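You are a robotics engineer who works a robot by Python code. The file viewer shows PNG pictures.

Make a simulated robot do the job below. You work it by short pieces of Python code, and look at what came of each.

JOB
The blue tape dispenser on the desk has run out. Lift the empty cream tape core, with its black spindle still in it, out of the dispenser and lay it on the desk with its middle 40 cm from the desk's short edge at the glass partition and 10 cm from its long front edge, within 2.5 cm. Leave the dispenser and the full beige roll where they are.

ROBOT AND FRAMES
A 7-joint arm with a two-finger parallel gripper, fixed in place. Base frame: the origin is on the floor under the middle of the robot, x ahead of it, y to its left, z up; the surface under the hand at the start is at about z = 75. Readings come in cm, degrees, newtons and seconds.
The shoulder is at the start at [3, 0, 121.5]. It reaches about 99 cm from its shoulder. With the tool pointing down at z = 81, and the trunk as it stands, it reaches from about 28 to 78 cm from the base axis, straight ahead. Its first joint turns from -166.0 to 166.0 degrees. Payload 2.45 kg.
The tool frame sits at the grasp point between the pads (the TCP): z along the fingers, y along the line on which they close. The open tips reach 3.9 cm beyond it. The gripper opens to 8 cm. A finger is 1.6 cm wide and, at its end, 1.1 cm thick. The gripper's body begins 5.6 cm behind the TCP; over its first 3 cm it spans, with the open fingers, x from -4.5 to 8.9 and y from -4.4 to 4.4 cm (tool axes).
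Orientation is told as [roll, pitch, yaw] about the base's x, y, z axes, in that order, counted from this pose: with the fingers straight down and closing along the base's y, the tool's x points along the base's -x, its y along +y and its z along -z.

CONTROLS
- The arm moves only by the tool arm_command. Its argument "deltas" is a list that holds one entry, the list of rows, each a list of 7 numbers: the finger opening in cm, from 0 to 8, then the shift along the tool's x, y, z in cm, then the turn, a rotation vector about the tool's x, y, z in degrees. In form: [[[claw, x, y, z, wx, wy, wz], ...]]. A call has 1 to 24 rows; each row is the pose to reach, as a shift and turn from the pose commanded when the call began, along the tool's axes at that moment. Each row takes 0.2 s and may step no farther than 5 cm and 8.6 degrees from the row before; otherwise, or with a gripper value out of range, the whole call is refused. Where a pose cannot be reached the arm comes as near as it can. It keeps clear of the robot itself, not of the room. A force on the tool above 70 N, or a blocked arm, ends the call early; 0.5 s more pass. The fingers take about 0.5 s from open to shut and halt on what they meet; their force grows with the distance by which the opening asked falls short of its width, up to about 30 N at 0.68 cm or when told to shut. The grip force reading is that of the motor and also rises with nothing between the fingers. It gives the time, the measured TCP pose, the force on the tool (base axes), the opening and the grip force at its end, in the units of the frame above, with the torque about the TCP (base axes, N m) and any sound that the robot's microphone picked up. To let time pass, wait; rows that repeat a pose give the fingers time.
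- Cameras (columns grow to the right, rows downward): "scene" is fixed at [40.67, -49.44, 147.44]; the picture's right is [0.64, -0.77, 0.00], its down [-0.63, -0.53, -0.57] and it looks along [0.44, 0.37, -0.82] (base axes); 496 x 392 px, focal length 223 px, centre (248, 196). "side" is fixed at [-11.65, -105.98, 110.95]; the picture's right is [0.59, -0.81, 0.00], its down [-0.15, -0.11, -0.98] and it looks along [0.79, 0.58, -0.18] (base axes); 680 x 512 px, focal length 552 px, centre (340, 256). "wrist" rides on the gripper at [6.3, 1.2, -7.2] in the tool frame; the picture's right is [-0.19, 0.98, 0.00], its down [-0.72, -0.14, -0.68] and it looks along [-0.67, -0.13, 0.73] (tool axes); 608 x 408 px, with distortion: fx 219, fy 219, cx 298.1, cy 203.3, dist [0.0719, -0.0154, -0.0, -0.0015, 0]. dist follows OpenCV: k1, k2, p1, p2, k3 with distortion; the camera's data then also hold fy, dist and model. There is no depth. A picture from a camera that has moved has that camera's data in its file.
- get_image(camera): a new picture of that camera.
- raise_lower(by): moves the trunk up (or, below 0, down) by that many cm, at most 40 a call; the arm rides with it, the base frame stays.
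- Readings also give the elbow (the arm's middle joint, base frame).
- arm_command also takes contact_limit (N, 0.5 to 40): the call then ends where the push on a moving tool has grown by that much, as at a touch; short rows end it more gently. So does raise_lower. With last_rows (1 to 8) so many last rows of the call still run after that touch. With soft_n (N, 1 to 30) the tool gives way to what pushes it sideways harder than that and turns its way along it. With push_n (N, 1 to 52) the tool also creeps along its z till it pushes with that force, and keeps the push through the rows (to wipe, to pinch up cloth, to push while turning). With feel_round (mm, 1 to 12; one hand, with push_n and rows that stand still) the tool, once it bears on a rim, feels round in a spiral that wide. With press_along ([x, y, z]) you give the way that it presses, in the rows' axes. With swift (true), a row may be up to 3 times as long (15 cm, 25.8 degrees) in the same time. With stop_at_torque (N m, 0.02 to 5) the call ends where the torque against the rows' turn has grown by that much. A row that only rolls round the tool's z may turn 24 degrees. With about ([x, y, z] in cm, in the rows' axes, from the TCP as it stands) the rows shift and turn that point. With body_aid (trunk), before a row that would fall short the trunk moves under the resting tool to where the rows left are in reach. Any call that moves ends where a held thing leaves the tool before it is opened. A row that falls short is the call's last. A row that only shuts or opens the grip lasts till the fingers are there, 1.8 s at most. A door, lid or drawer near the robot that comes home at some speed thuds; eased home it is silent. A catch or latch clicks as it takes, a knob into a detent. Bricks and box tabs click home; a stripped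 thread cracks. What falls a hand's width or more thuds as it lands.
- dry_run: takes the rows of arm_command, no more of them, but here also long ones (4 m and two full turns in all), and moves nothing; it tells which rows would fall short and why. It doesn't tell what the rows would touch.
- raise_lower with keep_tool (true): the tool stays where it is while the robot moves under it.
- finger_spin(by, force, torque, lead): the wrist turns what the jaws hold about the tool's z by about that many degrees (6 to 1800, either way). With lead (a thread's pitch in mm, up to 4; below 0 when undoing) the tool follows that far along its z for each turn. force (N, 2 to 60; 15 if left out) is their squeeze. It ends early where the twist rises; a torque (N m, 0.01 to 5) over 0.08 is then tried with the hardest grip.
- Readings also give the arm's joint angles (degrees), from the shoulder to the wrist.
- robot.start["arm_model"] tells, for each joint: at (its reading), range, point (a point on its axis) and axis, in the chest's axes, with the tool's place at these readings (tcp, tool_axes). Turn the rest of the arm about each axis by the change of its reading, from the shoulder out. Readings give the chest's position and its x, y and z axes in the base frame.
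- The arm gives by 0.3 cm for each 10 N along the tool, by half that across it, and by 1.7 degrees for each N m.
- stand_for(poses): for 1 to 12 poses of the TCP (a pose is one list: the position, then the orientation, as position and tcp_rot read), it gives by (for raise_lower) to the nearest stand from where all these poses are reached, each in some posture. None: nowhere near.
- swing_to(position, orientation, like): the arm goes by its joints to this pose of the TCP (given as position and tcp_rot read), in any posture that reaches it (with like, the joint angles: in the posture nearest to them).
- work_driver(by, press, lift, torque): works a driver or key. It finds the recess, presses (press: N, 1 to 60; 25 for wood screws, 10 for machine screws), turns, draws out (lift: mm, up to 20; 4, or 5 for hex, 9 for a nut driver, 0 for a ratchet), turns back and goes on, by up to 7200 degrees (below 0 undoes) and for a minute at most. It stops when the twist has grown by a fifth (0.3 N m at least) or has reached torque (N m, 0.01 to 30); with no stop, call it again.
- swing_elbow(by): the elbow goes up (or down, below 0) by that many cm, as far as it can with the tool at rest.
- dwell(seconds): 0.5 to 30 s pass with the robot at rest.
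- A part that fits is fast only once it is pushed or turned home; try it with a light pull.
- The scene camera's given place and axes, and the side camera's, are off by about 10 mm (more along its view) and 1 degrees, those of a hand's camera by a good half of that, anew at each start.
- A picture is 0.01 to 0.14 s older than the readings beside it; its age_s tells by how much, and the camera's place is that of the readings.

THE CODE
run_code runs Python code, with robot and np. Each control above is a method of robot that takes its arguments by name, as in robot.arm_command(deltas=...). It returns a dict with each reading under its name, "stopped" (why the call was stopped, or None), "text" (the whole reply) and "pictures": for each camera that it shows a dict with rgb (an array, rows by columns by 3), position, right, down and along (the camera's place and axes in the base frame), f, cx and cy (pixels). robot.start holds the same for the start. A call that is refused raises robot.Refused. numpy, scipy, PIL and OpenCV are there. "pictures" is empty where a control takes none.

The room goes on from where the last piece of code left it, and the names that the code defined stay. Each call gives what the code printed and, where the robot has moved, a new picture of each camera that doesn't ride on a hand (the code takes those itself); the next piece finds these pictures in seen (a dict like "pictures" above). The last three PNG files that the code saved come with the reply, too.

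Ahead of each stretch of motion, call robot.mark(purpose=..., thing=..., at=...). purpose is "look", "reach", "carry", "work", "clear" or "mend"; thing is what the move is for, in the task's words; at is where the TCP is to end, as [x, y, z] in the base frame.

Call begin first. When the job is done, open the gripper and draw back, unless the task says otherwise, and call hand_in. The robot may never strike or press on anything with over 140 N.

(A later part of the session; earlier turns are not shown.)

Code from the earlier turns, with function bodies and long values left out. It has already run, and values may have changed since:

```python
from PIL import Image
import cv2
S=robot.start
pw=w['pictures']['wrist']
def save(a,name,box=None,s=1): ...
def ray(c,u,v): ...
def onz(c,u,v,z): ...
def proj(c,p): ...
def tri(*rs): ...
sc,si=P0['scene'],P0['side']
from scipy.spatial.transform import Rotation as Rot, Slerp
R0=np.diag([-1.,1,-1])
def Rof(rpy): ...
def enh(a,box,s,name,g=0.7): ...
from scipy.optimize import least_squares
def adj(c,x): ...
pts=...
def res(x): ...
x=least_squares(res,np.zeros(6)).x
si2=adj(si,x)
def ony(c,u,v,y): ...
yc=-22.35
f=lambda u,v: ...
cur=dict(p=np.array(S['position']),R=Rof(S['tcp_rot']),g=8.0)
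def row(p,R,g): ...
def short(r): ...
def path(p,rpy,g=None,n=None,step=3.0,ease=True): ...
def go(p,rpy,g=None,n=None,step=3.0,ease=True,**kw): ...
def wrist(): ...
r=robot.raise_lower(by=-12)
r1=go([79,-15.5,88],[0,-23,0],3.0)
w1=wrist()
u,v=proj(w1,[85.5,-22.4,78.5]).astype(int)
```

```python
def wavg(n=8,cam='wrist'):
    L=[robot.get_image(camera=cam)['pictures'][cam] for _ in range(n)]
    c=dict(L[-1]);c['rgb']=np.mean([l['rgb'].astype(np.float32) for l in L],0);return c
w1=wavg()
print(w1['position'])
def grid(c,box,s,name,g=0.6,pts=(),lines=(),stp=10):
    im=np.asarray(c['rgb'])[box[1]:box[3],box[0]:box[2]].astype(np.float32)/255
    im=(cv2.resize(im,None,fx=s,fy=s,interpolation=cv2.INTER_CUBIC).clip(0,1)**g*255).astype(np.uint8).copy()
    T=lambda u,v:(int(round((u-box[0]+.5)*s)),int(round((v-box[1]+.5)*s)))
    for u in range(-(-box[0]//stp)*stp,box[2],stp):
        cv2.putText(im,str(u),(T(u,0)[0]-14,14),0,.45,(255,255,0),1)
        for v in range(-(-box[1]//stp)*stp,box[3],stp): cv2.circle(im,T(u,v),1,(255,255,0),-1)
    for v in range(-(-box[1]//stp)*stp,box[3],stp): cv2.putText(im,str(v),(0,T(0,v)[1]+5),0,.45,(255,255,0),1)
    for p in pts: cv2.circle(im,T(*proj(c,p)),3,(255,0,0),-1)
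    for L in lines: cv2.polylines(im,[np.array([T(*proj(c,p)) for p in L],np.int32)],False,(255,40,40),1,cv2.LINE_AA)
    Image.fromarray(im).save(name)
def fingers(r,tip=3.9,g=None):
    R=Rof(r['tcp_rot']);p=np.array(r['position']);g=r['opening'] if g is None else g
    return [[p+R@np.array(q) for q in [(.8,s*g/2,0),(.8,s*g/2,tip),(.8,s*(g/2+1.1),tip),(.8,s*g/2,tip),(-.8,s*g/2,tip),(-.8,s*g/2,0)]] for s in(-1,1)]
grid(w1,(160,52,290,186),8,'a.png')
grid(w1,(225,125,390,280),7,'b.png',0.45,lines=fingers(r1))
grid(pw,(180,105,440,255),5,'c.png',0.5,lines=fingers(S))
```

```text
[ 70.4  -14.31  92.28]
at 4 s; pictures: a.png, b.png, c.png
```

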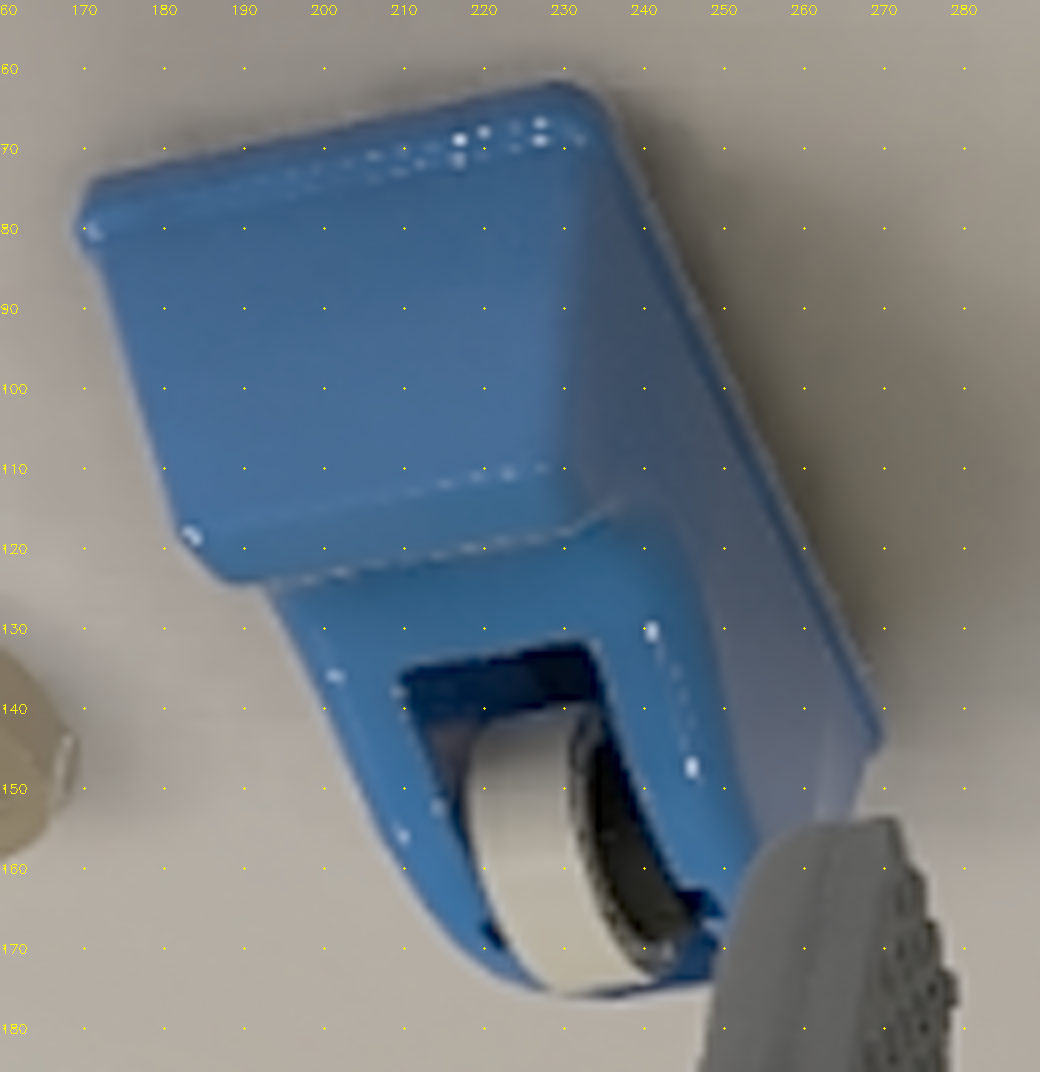

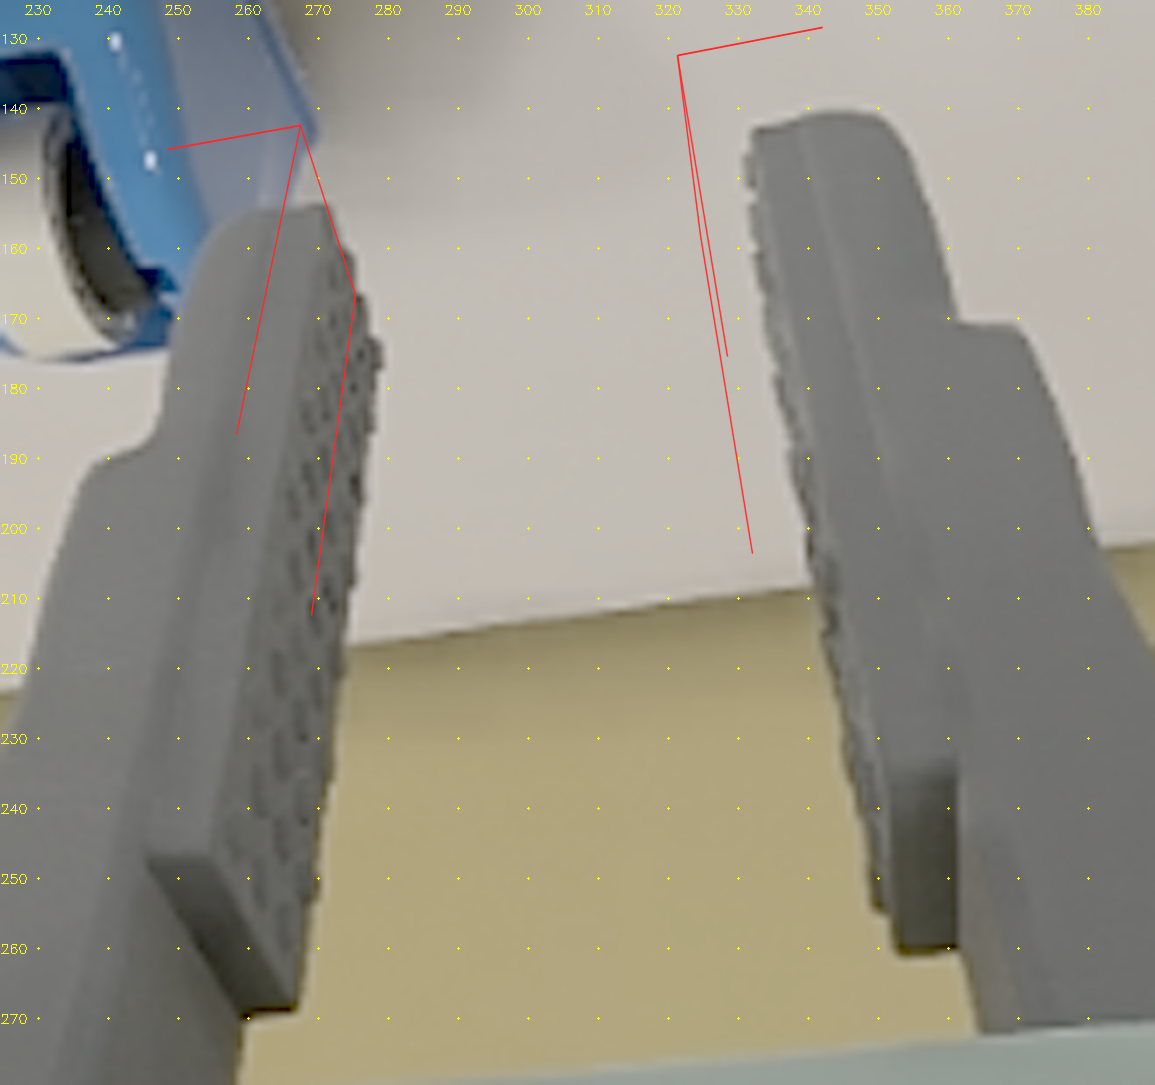

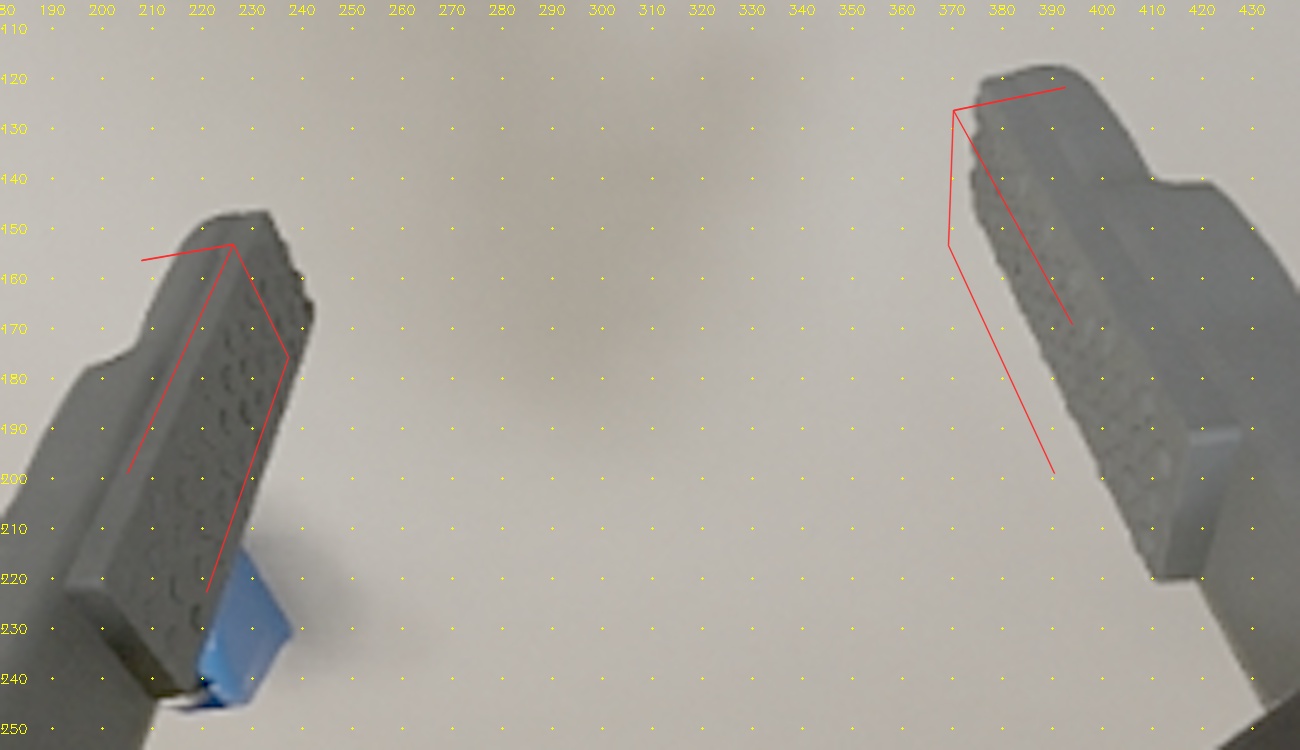

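```python
# wrist camera in the tool frame
Rs=Rof(r1['tcp_rot']);ps=np.array(r1['position'])
ct=dict(w1);ct['position']=Rs.T@(w1['position']-ps)
for k in('right','down','along'): ct[k]=Rs.T@w1[k]
print(ct['position'],ct['right'],ct['down'],ct['along'])
def toolpose(c):
    A=np.c_[c['right'],c['down'],c['along']];B=np.c_[ct['right'],ct['down'],ct['along']]
    R=A@np.linalg.inv(B);return c['position']-R@ct['position'],R
def wcal(c,x):
    p,R=toolpose(c);t=adj(ct,x);c=dict(c)
    c['position']=p+R@t['position']
    for k in('right','down','along'): c[k]=R@t[k]
    return c
# (opening idx, side, x sign, tip?), pixel
FO=[((0,-1,1,1),(233.2,146.5)),((0,-1,-1,1),(242.0,166.5)),((0,1,1,1),(376,120.3)),((0,-1,1,0),(200,222)),((0,-1,-1,0),(217.5,243.5)),((0,1,1,0),(417.5,191.5)),((0,1,-1,0),(411.5,220.5)),
((1,-1,1,1),(271.3,153.7)),((1,-1,-1,1),(278.3,176)),((1,1,1,1),(332,143)),((1,-1,1,0),(254.5,246.8)),((1,-1,-1,0),(267,268.7)),((1,1,1,0),(352,234)),((1,1,-1,0),(352.5,261))]
def fres(x,q):
    t3,L,ht,hb,e=q;c=adj(ct,x);r=[]
    for (i,s,sx,tp),uv in FO:
        g=[7.99,2.99][i];t=[3.9,t3][i]
        r.append(proj(c,[sx*(ht if tp else hb),s*(g/2+e),t-(0 if tp else L)])-uv)
    return np.concatenate(r)
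o=least_squares(lambda z:np.r_[fres(z[:6],z[6:])/.7,z[:3]/.4,z[3:6]/.6],np.r_[np.zeros(6),2.7,5,.7,.8,0])
print(o.x);print(fres(o.x[:6],o.x[6:]))
xw=o.x[:6]
W0,W1=wcal(pw,xw),wcal(w1,xw)
for u,v in [(0,168),(300,102),(720,0),(1141,0),(1040,215),(950,398)]: print(onz(W0,u/2,v/2,75))
print('base',[onz(W1,*uv,75.05) for uv in[(171,73.7),(229,61.7),(237,69),(269.5,143)]])
print('far-left corner',tri(ray(W0,238,231),ray(W1,270,144.5)))
```

```text
[ 6.21  1.31 -7.33] [-0.19  0.98  0.  ] [-0.72 -0.14 -0.68] [-0.67 -0.13  0.73]
[ 0.29 -0.25 -0.59  0.47 -0.64  0.1   2.37  5.94  0.73  0.76  0.12]
[-0.17  0.36  0.27  0.62 -0.37 -0.02  0.   -0.55 -0.52  0.08  0.42  0.11
 -0.23 -0.2  -0.01 -0.    0.08 -0.44 -0.02 -0.01 -0.08 -0.66  0.36  0.4
 -0.41  0.87  0.55 -0.42]
[ 54.85 -39.23  75.  ]
[ 54.82 -17.57  75.  ]
[55.03  8.03 75.  ]
[59.89 30.06 75.  ]
[71.4 30.3 75. ]
[89.53 30.39 75.  ]
base [array([ 80.65, -25.65,  75.05]), array([ 80.69, -20.75,  75.05]), array([ 81.35, -20.4 ,  75.05]), array([ 90.61, -20.59,  75.05])]
far-left corner (array([ 89.78, -20.3 ,  75.68]), [0.24, 0.24])
at 4 s; pictures: none, as the robot has not moved
```

```python
grid(w1,(200,125,260,182),18,'a.png',0.5,stp=5)
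coreL=[(219.5,144),(218,149),(218,154),(218.8,160),(220.5,165),(223,170),(226,174)]
coreR=[(231.5,142),(230.7,147),(231,153),(232.3,159),(234.2,165),(237.3,170),(240.3,173)]
for yc in(-22.7,-23.0,-23.3):
    Q=np.array([ony(W1,*uv,yc-.6) for uv in coreL]+[ony(W1,*uv,yc+.6) for uv in coreR])
    o=least_squares(lambda z:np.hypot(Q[:,0]-z[0],Q[:,2]-z[1])-z[2],[87,79,1.7]);print(yc,o.x,o.fun)
    print([ony(W1,*uv,yc+1.05)[[0,2]] for uv in[(233.5,131.5),(235.5,140),(238.3,150),(242.5,160),(244.3,162.5)]])
    print([ony(W1,*uv,yc-1.05)[[0,2]] for uv in[(209.3,135.5),(210.7,140),(214.3,150),(218,160),(221,166.5)]])
```

```text
-22.7 [85.61 80.3   1.48] [-0.03 -0.05 -0.06 -0.01 -0.02 -0.02  0.01  0.05  0.03  0.04  0.02  0.05
 -0.02 -0.  ]
[array([83.59, 79.19]), array([84.01, 79.75]), array([84.6 , 80.35]), array([85.5 , 80.77]), array([85.89, 80.78])]
[array([83.47, 79.27]), array([83.72, 79.54]), array([84.37, 80.1 ]), array([85.06, 80.68]), array([85.62, 81.  ])]
-23.0 [86.19 79.84  1.54] [-0.01 -0.02 -0.02  0.04  0.02  0.02  0.04  0.03 -0.   -0.01 -0.03  0.
 -0.05 -0.01]
[array([84.17, 78.62]), array([84.6, 79.2]), array([85.22, 79.82]), array([86.16, 80.27]), array([86.57, 80.27])]
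[array([83.92, 78.83]), array([84.17, 79.11]), array([84.84, 79.69]), array([85.55, 80.28]), array([86.14, 80.62])]
-23.3 [86.76 79.39  1.58] [ 0.01  0.01  0.03  0.08  0.07  0.05  0.07  0.02 -0.04 -0.06 -0.09 -0.04
 -0.08 -0.02]
[array([84.75, 78.05]), array([85.2 , 78.65]), array([85.84, 79.3 ]), array([86.82, 79.76]), array([87.25, 79.77])]
[array([84.36, 78.39]), array([84.63, 78.68]), array([85.31, 79.28]), array([86.05, 79.89]), array([86.65, 80.23])]
at 4 s; pictures: a.png
```

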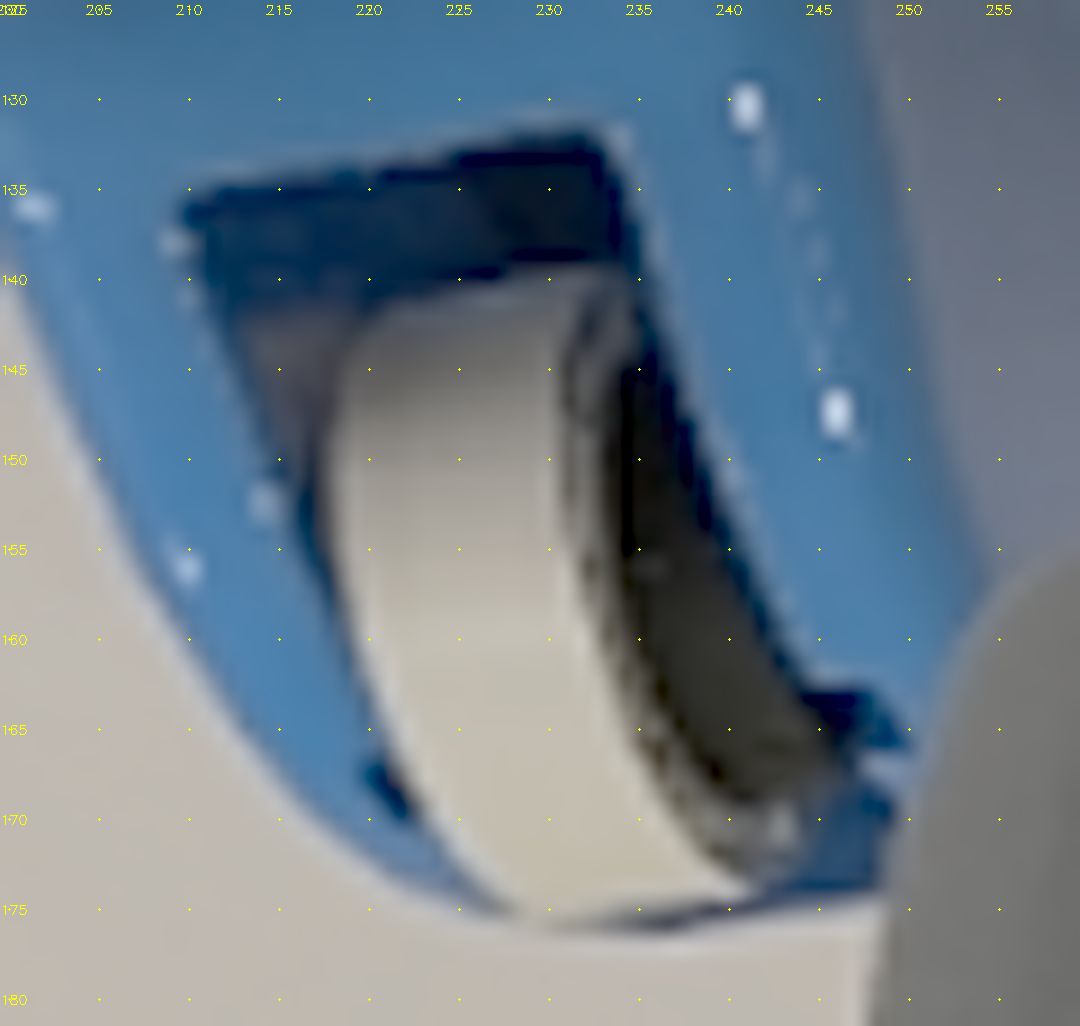

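```python
lean=29
R=Rof([0,-lean,0]);n=-R[:,2]
C=np.array([86.5,-23.15,79.5])
pre=C+(4.0+2.1)*n; fin=C+(1.2+1.8)*n
print(pre,fin,robot.dry_run(deltas=[[row(pre,R,2),row(fin,R,2),row(fin+[0.5,0,-0.6],R,2),row(fin+[0.3,0,4],R,2)]])['text'])
robot.mark(purpose='reach',thing='empty cream tape core',at=list(map(float,fin)))
r2=go(pre,[0,-lean,0],2.0,n=5)
w2=wavg()
save(w2['rgb'],'a.png',None,2)
W2=wcal(w2,xw)
u,v=proj(W2,C).astype(int);print(u,v)
grid(w2,(u-40,v-45,u+40,v+40),13,'b.png',0.5,stp=5)
```

```text
[ 83.54 -23.15  84.84] [ 85.05 -23.15  82.12] every row is in reach
t: 5.9
position: [83.59, -23.17, 84.87]
tcp_rot: [0.1, -28.8, 0.0]
contact_force: [-0.6, -0.1, 0.1]
ft_torque: [0.03, -0.03, 0.02]
opening: 1.95
grasp_force: 0.1
joint angles: [21.2, 72.8, 7.6, 47.0, 4.8, 33.3, -24.1]
elbow: [40.47, -13.78, 117.75]
joints allow a turn about the tool's z of: [220.0, -170.0]
trunk travel left (down, up): [-12.3, 41.7]
chest position: [-0.04, -0.01, 109.44]
chest axes: [[1.0, 0.0, -0.0003], [0.0, 1.0, 0.0], [0.0003, 0.0, 1.0]]
304 133
at 6 s; pictures: scene, side, a.png, b.png
```

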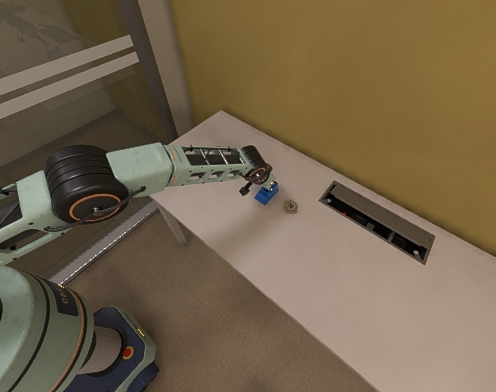

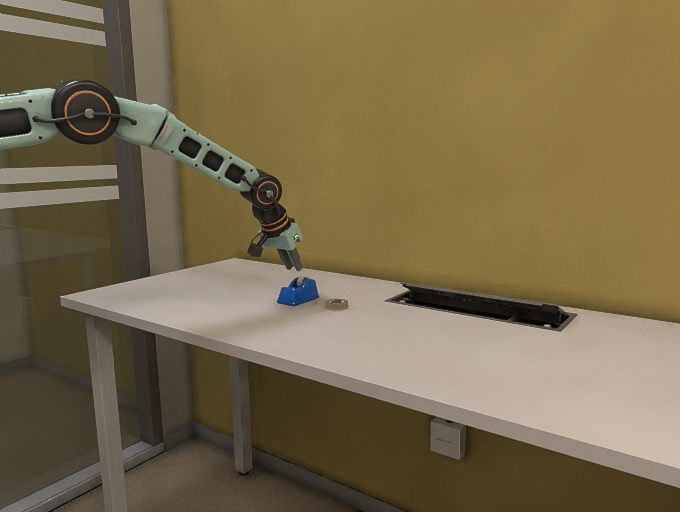

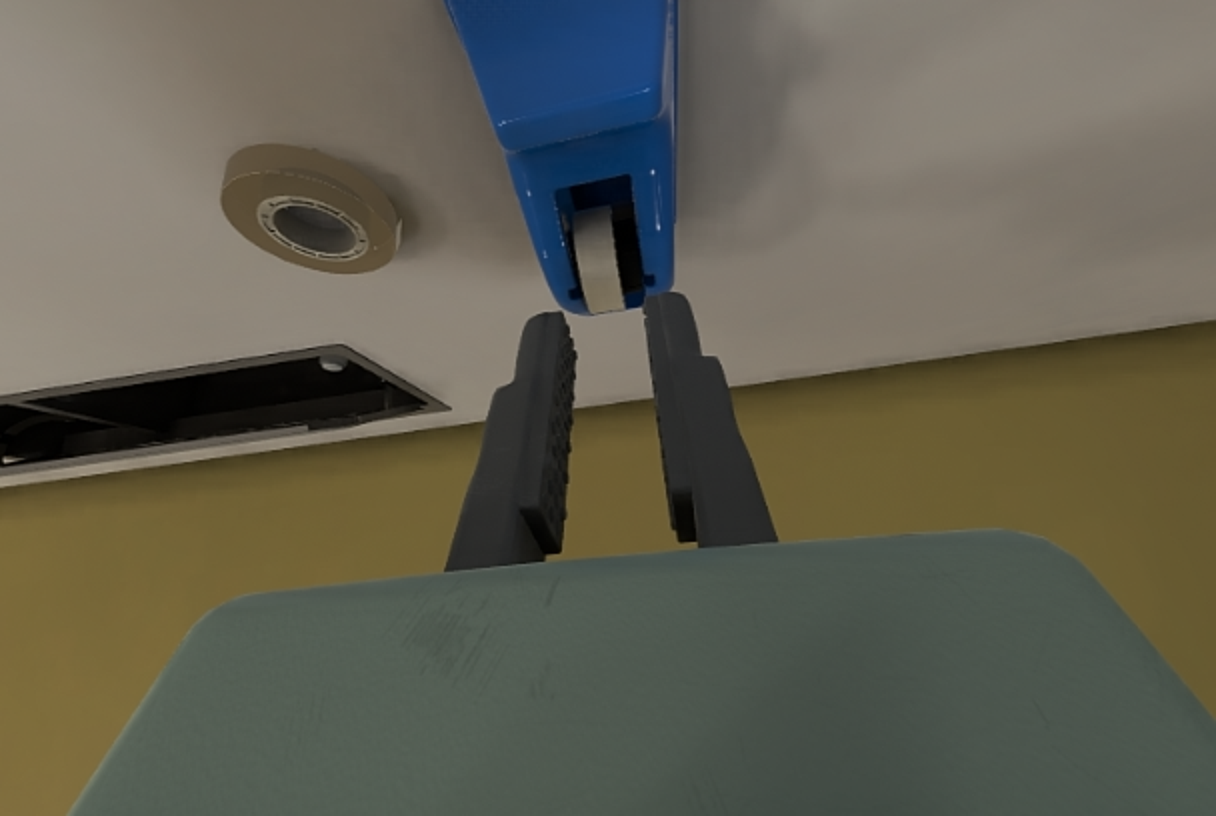

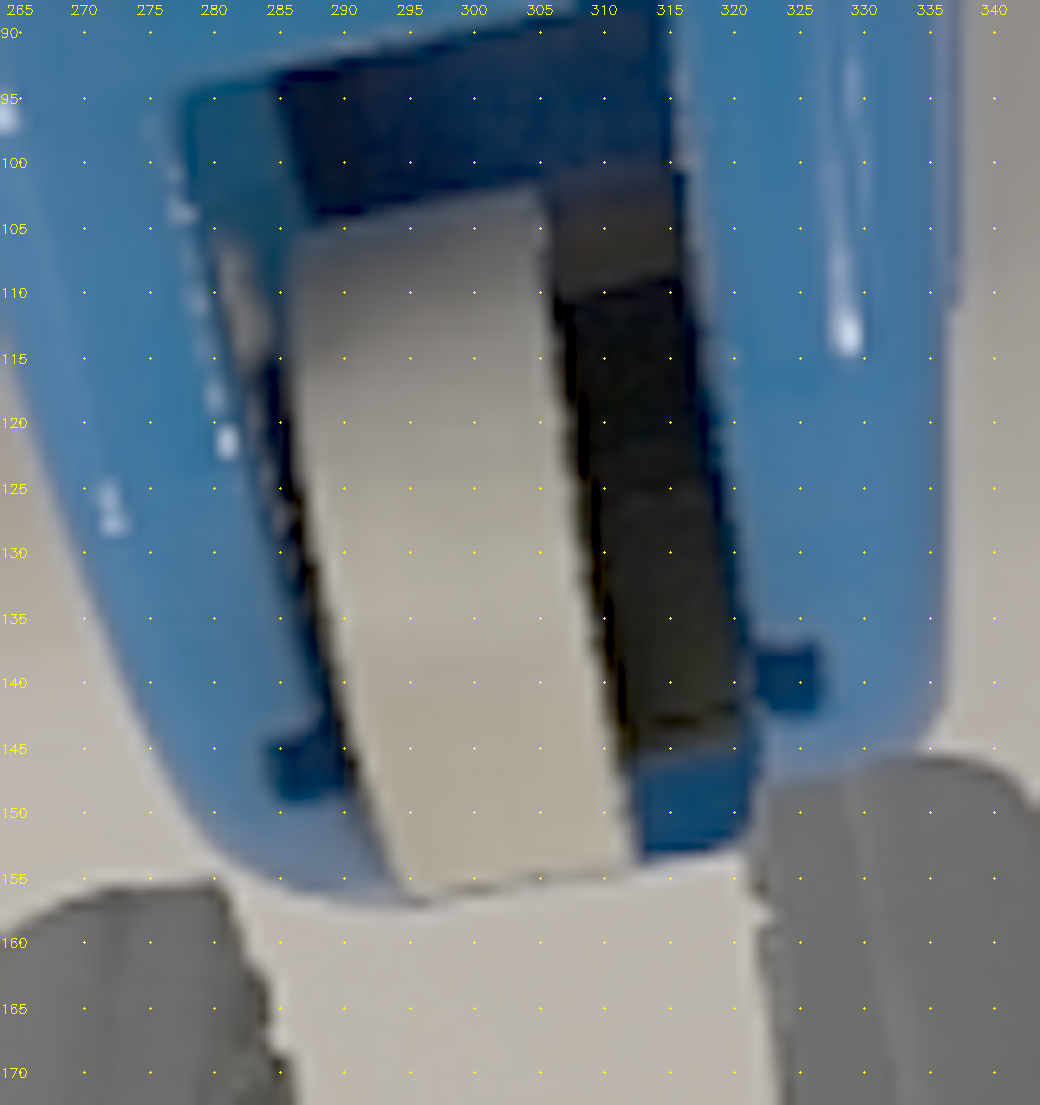

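```python
grid(w2,(235,135,375,285),7,'a.png',0.45)
grid(w2,(240,35,350,125),10,'b.png',0.55,stp=5)
s2=wavg(6,'side')
grid(s2,(270,245,330,310),16,'c.png',0.7,stp=5)
```

```text
at 6 s; pictures: a.png, b.png, c.png
```

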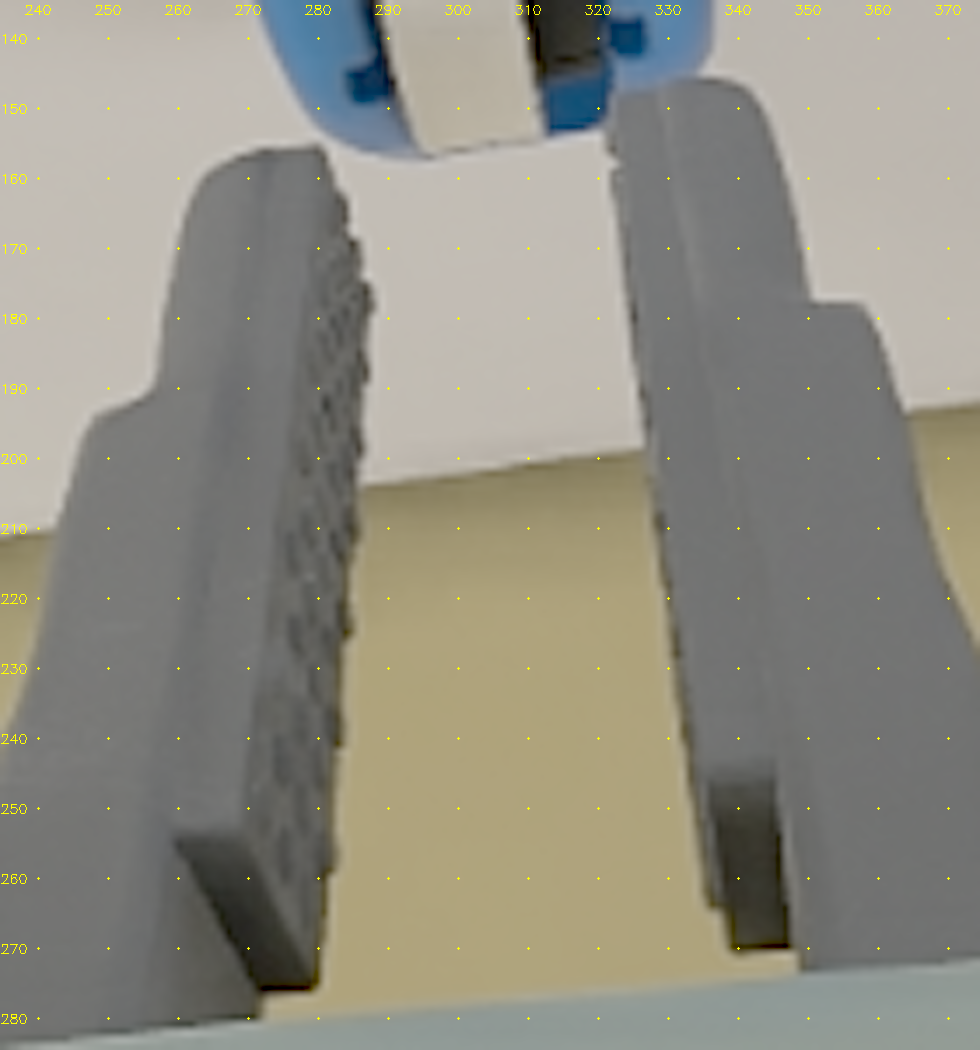

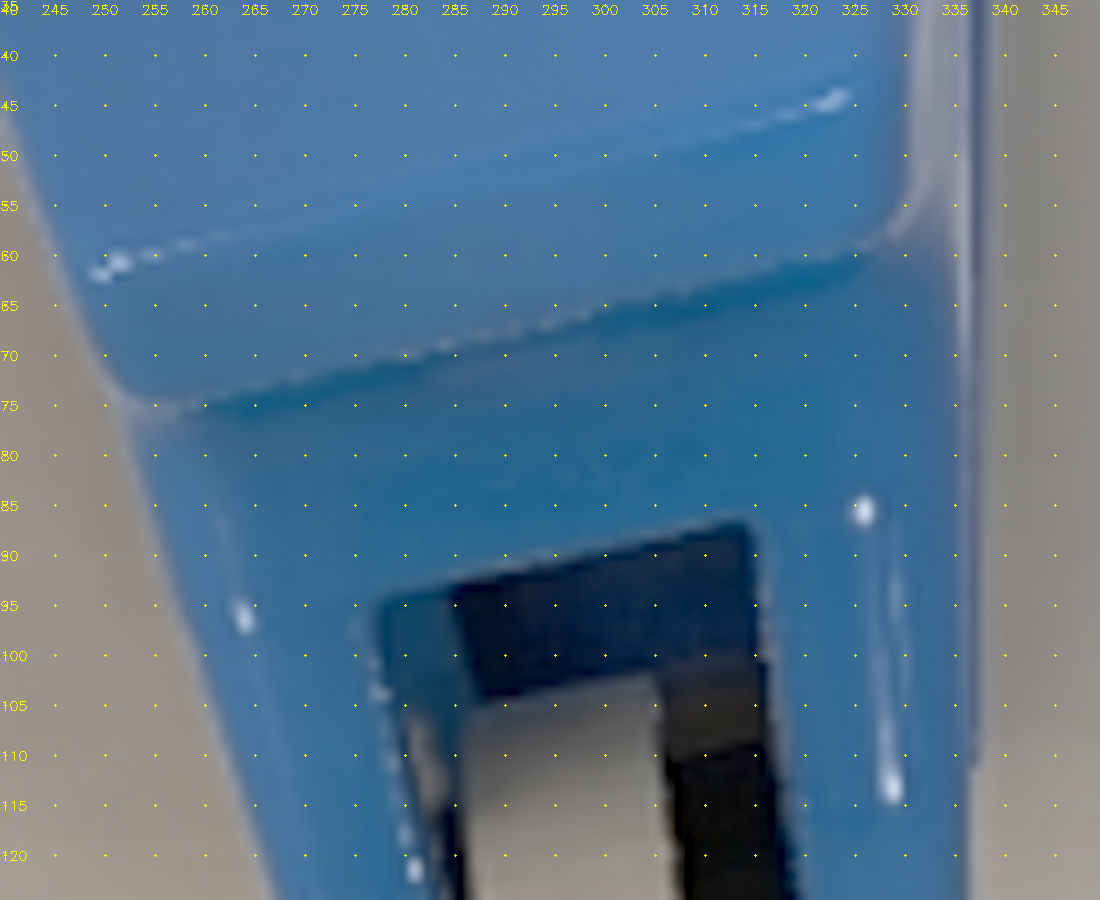

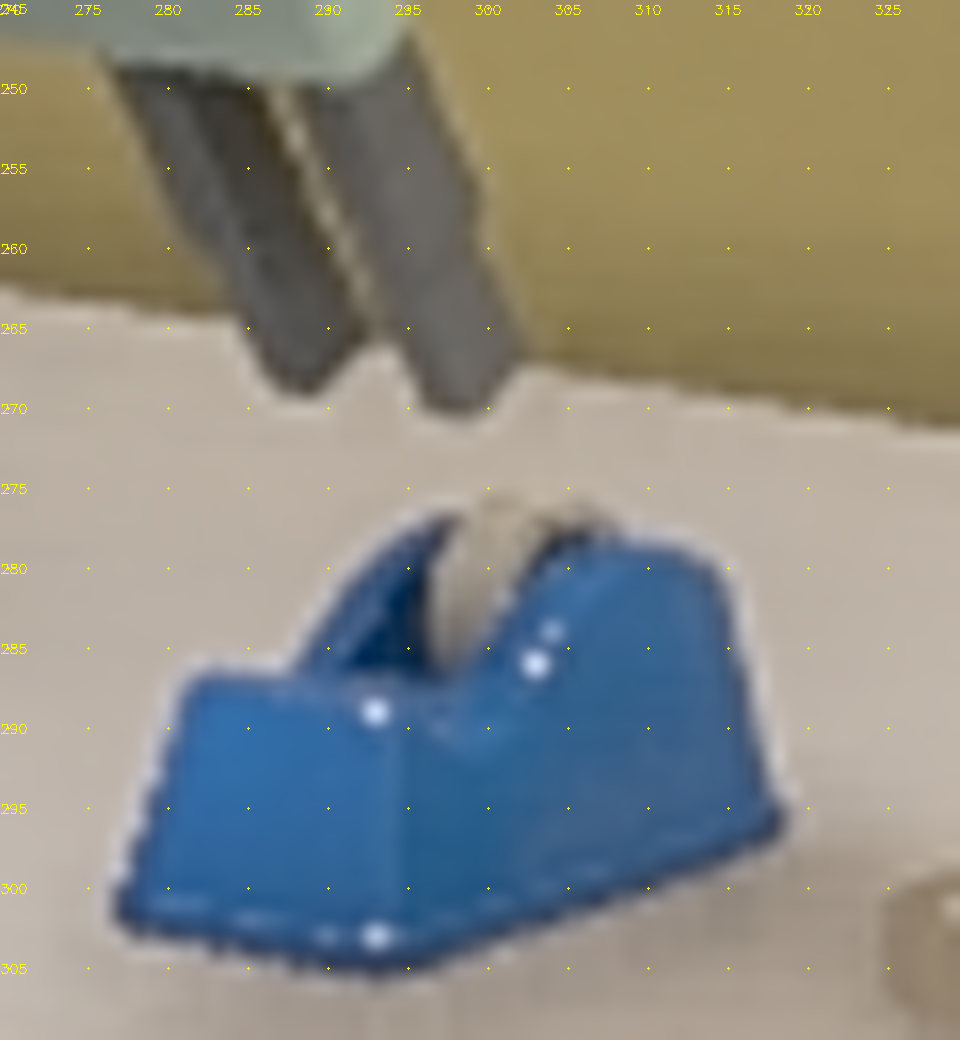

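```python
FO2=FO+[((2,-1,1,1),(280.7,155.3)),((2,-1,-1,1),(287,178)),((2,1,1,1),(322,148.2)),((2,-1,1,0),(269,253.3)),((2,-1,-1,0),(280,275.5)),((2,1,1,0),(335.7,245.5)),((2,1,-1,0),(338.7,270.3))]
def fres2(x,q):
    t3,t2,L,ht,hb,e=q;c=adj(ct,x);r=[]
    for (i,s,sx,tp),uv in FO2:
        g=[7.99,2.99,1.95][i];t=[3.9,t3,t2][i]
        r.append(proj(c,[sx*(ht if tp else hb),s*(g/2+e),t-(0 if tp else L)])-uv)
    return np.concatenate(r)
M={'slotR':[(1,(209.2,135.0)),(2,(277,94.2))],'slotL':[(1,(233.6,131.3)),(2,(314.8,86.2))],
'grooveR':[(1,(219.6,167)),(2,(283.6,144.3))],'grooveL':[(1,(248,162.4)),(2,(326.7,136.6))],'grooveL2':[(1,(250.3,166.2)),(2,(327,142.3))],
'box1':[(1,(152.5,187.7)),(2,(171.7,171.7))],'box2':[(1,(204,217.7)),(2,(225.5,204.5))]}
coreL2=[(285.7,108),(286,115),(287.3,122),(288.7,130),(290.2,140),(291.8,148),(293.6,154)]
coreR2=[(305.4,104),(305.8,112),(306.8,120),(308.2,130),(310,140),(311.5,148)]
sil=[(2,(300,156)),(2,(308,154.7)),(1,(231,175.3)),(1,(238,174.3))]
drum=[(2,(311,109.7)),(2,(316,145.6))]
def ax(yaw): return np.array([-np.sin(np.radians(yaw)),np.cos(np.radians(yaw)),0])
def circ(c,uv,C,a,rad):
    o,d=ray(c,*uv);e1=np.cross(a,[0,0,1]);t=np.linspace(0,2*np.pi,1441)[:,None]
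    Pn=C+rad*(np.cos(t)*e1+np.sin(t)*np.array([0,0,1]));Pn=Pn[((Pn-C)@d)<0.4]
    D=np.cross(Pn-o,d);k=np.argmin((D**2).sum(1));tg=np.cross(a,Pn[k]-C);nn=np.cross(tg,d);nn/=np.linalg.norm(nn)
    return (Pn[k]-o)@nn/np.linalg.norm(Pn[k]-o)*230
def tang(c,uv,C,a,rad):
    o,d=ray(c,*uv);nn=np.cross(a,d);nn/=np.linalg.norm(nn);return (abs((C-o)@nn)-rad)/np.linalg.norm(C-o)*230
def allres(z):
    x=z[:6];W=[wcal(c,x) for c in(pw,w1,w2)]
    C=z[12:15];rad,hw,yaw,rd=z[15:19];a=ax(yaw);r=[fres2(x,z[6:12])/.6,x[:3]/.4,x[3:]/.6,[(yaw+1)/1.5]]
    for k,ob in M.items():
        p,_=tri(*[ray(W[i],*uv) for i,uv in ob]);r+=[(proj(W[i],p)-uv)/.6 for i,uv in ob]
    for i,L,s in[(1,coreL,-1),(1,coreR,1),(2,coreL2,-1),(2,coreR2,1)]: r.append([circ(W[i],uv,C+s*hw*a,a,rad)/.5 for uv in L])
    r.append([tang(W[i],uv,C,a,rad)/.5 for i,uv in sil]+[tang(W[i],uv,C,a,rd)/.7 for i,uv in drum])
    return np.concatenate(r)
o=least_squares(allres,np.r_[xw,2.37,1.9,5.9,.73,.76,.1,86.7,-23.4,79.4,1.65,.6,-1,1.25],diff_step=None,x_scale=1,jac='3-point')
z=o.x;print(z[:6],z[6:12],z[12:]);print(o.fun)
xw=z[:6];W0,W1,W2=[wcal(c,xw) for c in(pw,w1,w2)];W=[W0,W1,W2]
for k,ob in M.items(): print(k,tri(*[ray(W[i],*uv) for i,uv in ob]))
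C=z[12:15].copy();rad,hw,yaw,rd=z[15:19]
def ring(C,a,rad):
    e1=np.cross(a,[0,0,1.]);e1/=np.linalg.norm(e1);e2=np.cross(e1,a);return [C+rad*(np.cos(t)*e1+np.sin(t)*e2) for t in np.linspace(0,2*np.pi,49)]
a=ax(yaw);L=[ring(C+s*hw*a,a,rad) for s in(-1,1)]
grid(W1,(200,125,260,182),16,'a.png',0.5,stp=5,lines=L)
grid(W2,(264,80,344,170),11,'b.png',0.5,stp=5,lines=L+fingers(r2,z[7]))
for u,v in [(0,168),(300,102),(720,0),(1141,0),(1040,215),(950,398)]: print(onz(W0,u/2,v/2,75))
```

```text
[ 0.04 -0.25 -0.71  0.27  0.64  0.37] [2.35 2.02 6.   0.73 0.71 0.08] [ 86.89 -23.43  78.88   1.67   0.62  -0.91   1.16]
[ 0.8   1.91  1.38  2.52 -2.19  0.38 -0.4   0.05 -2.45  0.5   1.08 -1.13
  1.19 -2.36  0.85  0.21  1.03 -0.11 -1.41 -0.01  0.09 -0.63  0.21  1.08
 -1.39  1.08  0.82 -1.15  0.34  0.09  0.75 -0.19 -0.9  -0.26 -0.58 -0.44
  0.08  1.08 -0.16 -0.46  1.11 -0.14  0.11 -0.63 -1.79  0.46  1.06  0.61
  0.06 -0.1  -0.47  0.14  0.82 -0.22 -0.92  0.18  1.62  0.   -0.72  0.02
  1.08 -0.   -0.71 -0.03  1.1   0.01 -0.71 -0.05  1.07  0.2  -0.59 -0.1
  0.73  0.25 -0.49 -0.18  0.54 -1.17 -0.36  0.04  0.71  0.66  0.65  1.01
 -0.42 -0.29 -0.03 -0.08  0.25 -0.41 -0.1   0.69  0.44 -0.6  -1.03 -0.37
  0.06 -0.04 -0.08  0.28  0.37  0.42 -0.13 -0.48 -0.62 -0.52  0.77  0.93
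  0.75 -0.75]
slotR (array([ 84.06, -24.26,  78.27]), [0.02, 0.02])
slotL (array([ 84.21, -22.04,  78.18]), [0.05, 0.05])
grooveR (array([ 86.81, -24.67,  79.78]), [0.04, 0.04])
grooveL (array([ 86.77, -21.71,  79.83]), [0.04, 0.04])
grooveL2 (array([ 87.39, -21.73,  79.86]), [0.04, 0.04])
box1 (array([ 94.88, -39.74,  75.18]), [0.05, 0.05])
box2 (array([109.15, -40.55,  74.51]), [0.06, 0.06])
[ 54.15 -39.06  75.  ]
[ 54.22 -17.47  75.  ]
[54.56  8.15 75.  ]
[59.53 30.19 75.  ]
[70.92 30.16 75.  ]
[88.52 29.83 75.  ]
at 6 s; pictures: a.png, b.png
```

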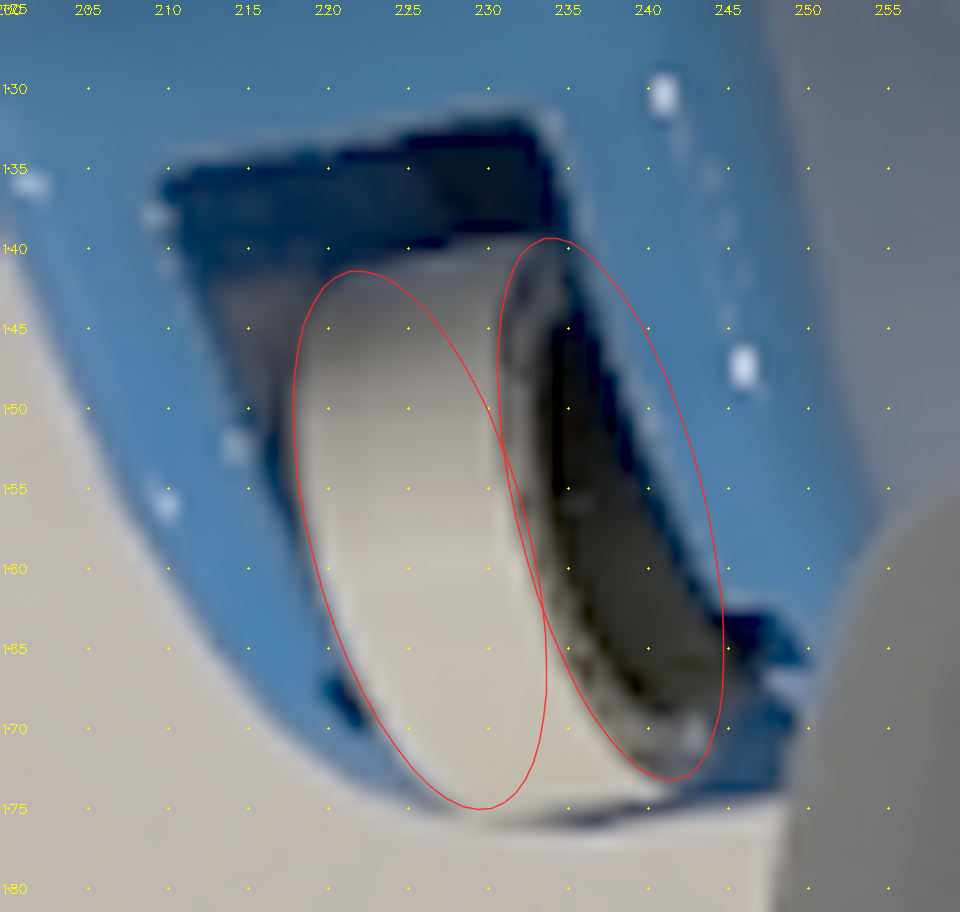

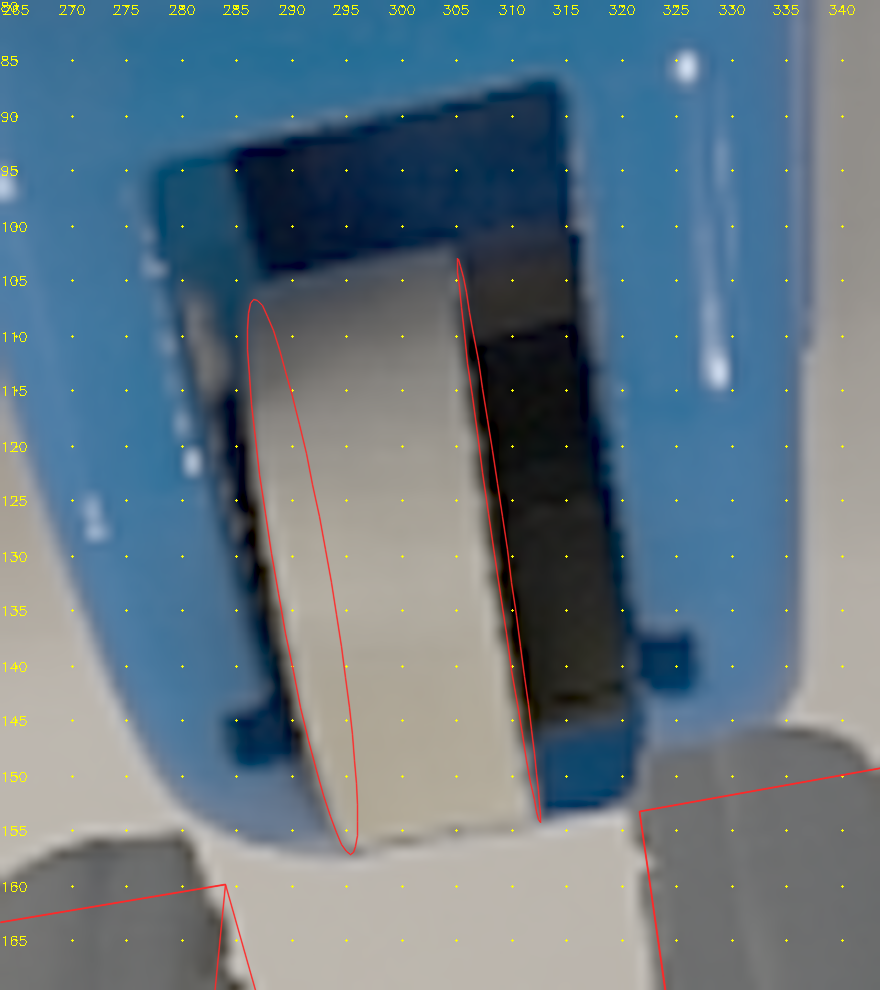

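```python
for r,c in[(S,pw),(r1,w1),(r2,w2)]:
    R_=Rof(r['tcp_rot']);print(R_.T@(c['position']-np.array(r['position'])),np.round(R_.T@c['along'],4).tolist(),np.round(R_.T@c['right'],4).tolist())
g_=robot.get_image(camera='wrist');print(g_.keys(),g_['pictures']['wrist']['position'],w2['position'])
p_,R_=toolpose(w2);print(p_,cur['p'])
print('core in tool frame (picture pose)',R_.T@(C-p_))
for k,ob in M.items(): print(k,R_.T@(tri(*[ray(W[i],*uv) for i,uv in ob])[0]-p_))
print('cheek L',[ony(W1,*uv,-22.07)[[0,2]] for uv in[(233.5,131.5),(235.5,140),(238.3,150),(240.3,155),(242.5,160),(244.3,162.5)]])
print('cheek R',[ony(W1,*uv,-24.29)[[0,2]] for uv in[(209.3,135.5),(210.7,140),(214.3,150),(216.3,155),(218,160),(221,166.5)]])
```

```text
[ 6.38  1.27 -7.26] [-0.6685, -0.1319, 0.732] [-0.1951, 0.9808, -0.0014]
[ 6.21  1.31 -7.33] [-0.6686, -0.1322, 0.7317] [-0.1938, 0.981, 0.0003]
[ 6.45  1.23 -7.13] [-0.6687, -0.1302, 0.7322] [-0.192, 0.9814, -0.0009]
dict_keys(['stopped', 'text', 'taken', 'pictures']) [ 74.5  -21.95  88.01] [ 74.5  -21.95  88.01]
[ 83.48 -23.23  84.57] [ 83.54 -23.15  84.84]
core in tool frame (picture pose) [-0.25 -0.23  6.63]
slotR [ 2.53 -1.05  5.79]
slotL [2.43 1.17 5.96]
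grooveR [-0.61 -1.46  5.8 ]
grooveL [-0.61  1.49  5.74]
grooveL2 [-1.16  1.48  6.02]
box1 [ -5.44 -16.57  13.67]
box2 [-17.62 -17.43  21.12]
cheek L [array([84.28, 78.19]), array([84.73, 78.78]), array([85.36, 79.41]), array([85.81, 79.65]), array([86.31, 79.85]), array([86.73, 79.85])]
cheek R [array([84.14, 78.29]), array([84.41, 78.57]), array([85.09, 79.16]), array([85.48, 79.44]), array([85.83, 79.76]), array([86.43, 80.09])]
at 6 s; pictures: none, as the robot has not moved
```

```python
Rc=cur['R'].copy()
tgt=cur['p']+Rc@np.array([-0.2,-0.23,2.65])
robot.mark(purpose='reach',thing='empty cream tape core',at=list(map(float,tgt+0.85*Rc[:,2])))
r3=go(tgt,[0,-lean,-0.8],1.65,n=5)
w3=wavg();W3=wcal(w3,xw)
p_,R_=toolpose(w3);print(p_,cur['p'],R_.T@(C-p_))
grid(W3,(255,105,355,205),10,'a.png',0.5,stp=5)
s3=wavg(6,'side')
grid(s3,(270,250,330,310),16,'c.png',0.7,stp=5)
```

```text
t: 7.3
position: [84.91, -23.55, 82.45]
tcp_rot: [-0.2, -29.0, -0.9]
contact_force: [-0.2, -0.7, 0.4]
ft_torque: [0.01, 0.04, -0.01]
opening: 1.66
grasp_force: 0.0
joint angles: [20.0, 78.2, 6.5, 39.1, 4.6, 35.3, -22.5]
elbow: [41.32, -13.83, 113.97]
joints allow a turn about the tool's z of: [210.0, -170.0]
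trunk travel left (down, up): [-12.3, 41.7]
chest position: [-0.02, -0.02, 109.43]
chest axes: [[1.0, 0.0, -0.0005], [0.0, 1.0, 0.0001], [0.0005, -0.0001, 1.0]]
[ 84.92 -23.51  82.49] [ 85.   -23.38  82.61] [0.03 0.13 4.11]
at 7 s; pictures: scene, side, a.png, c.png
```

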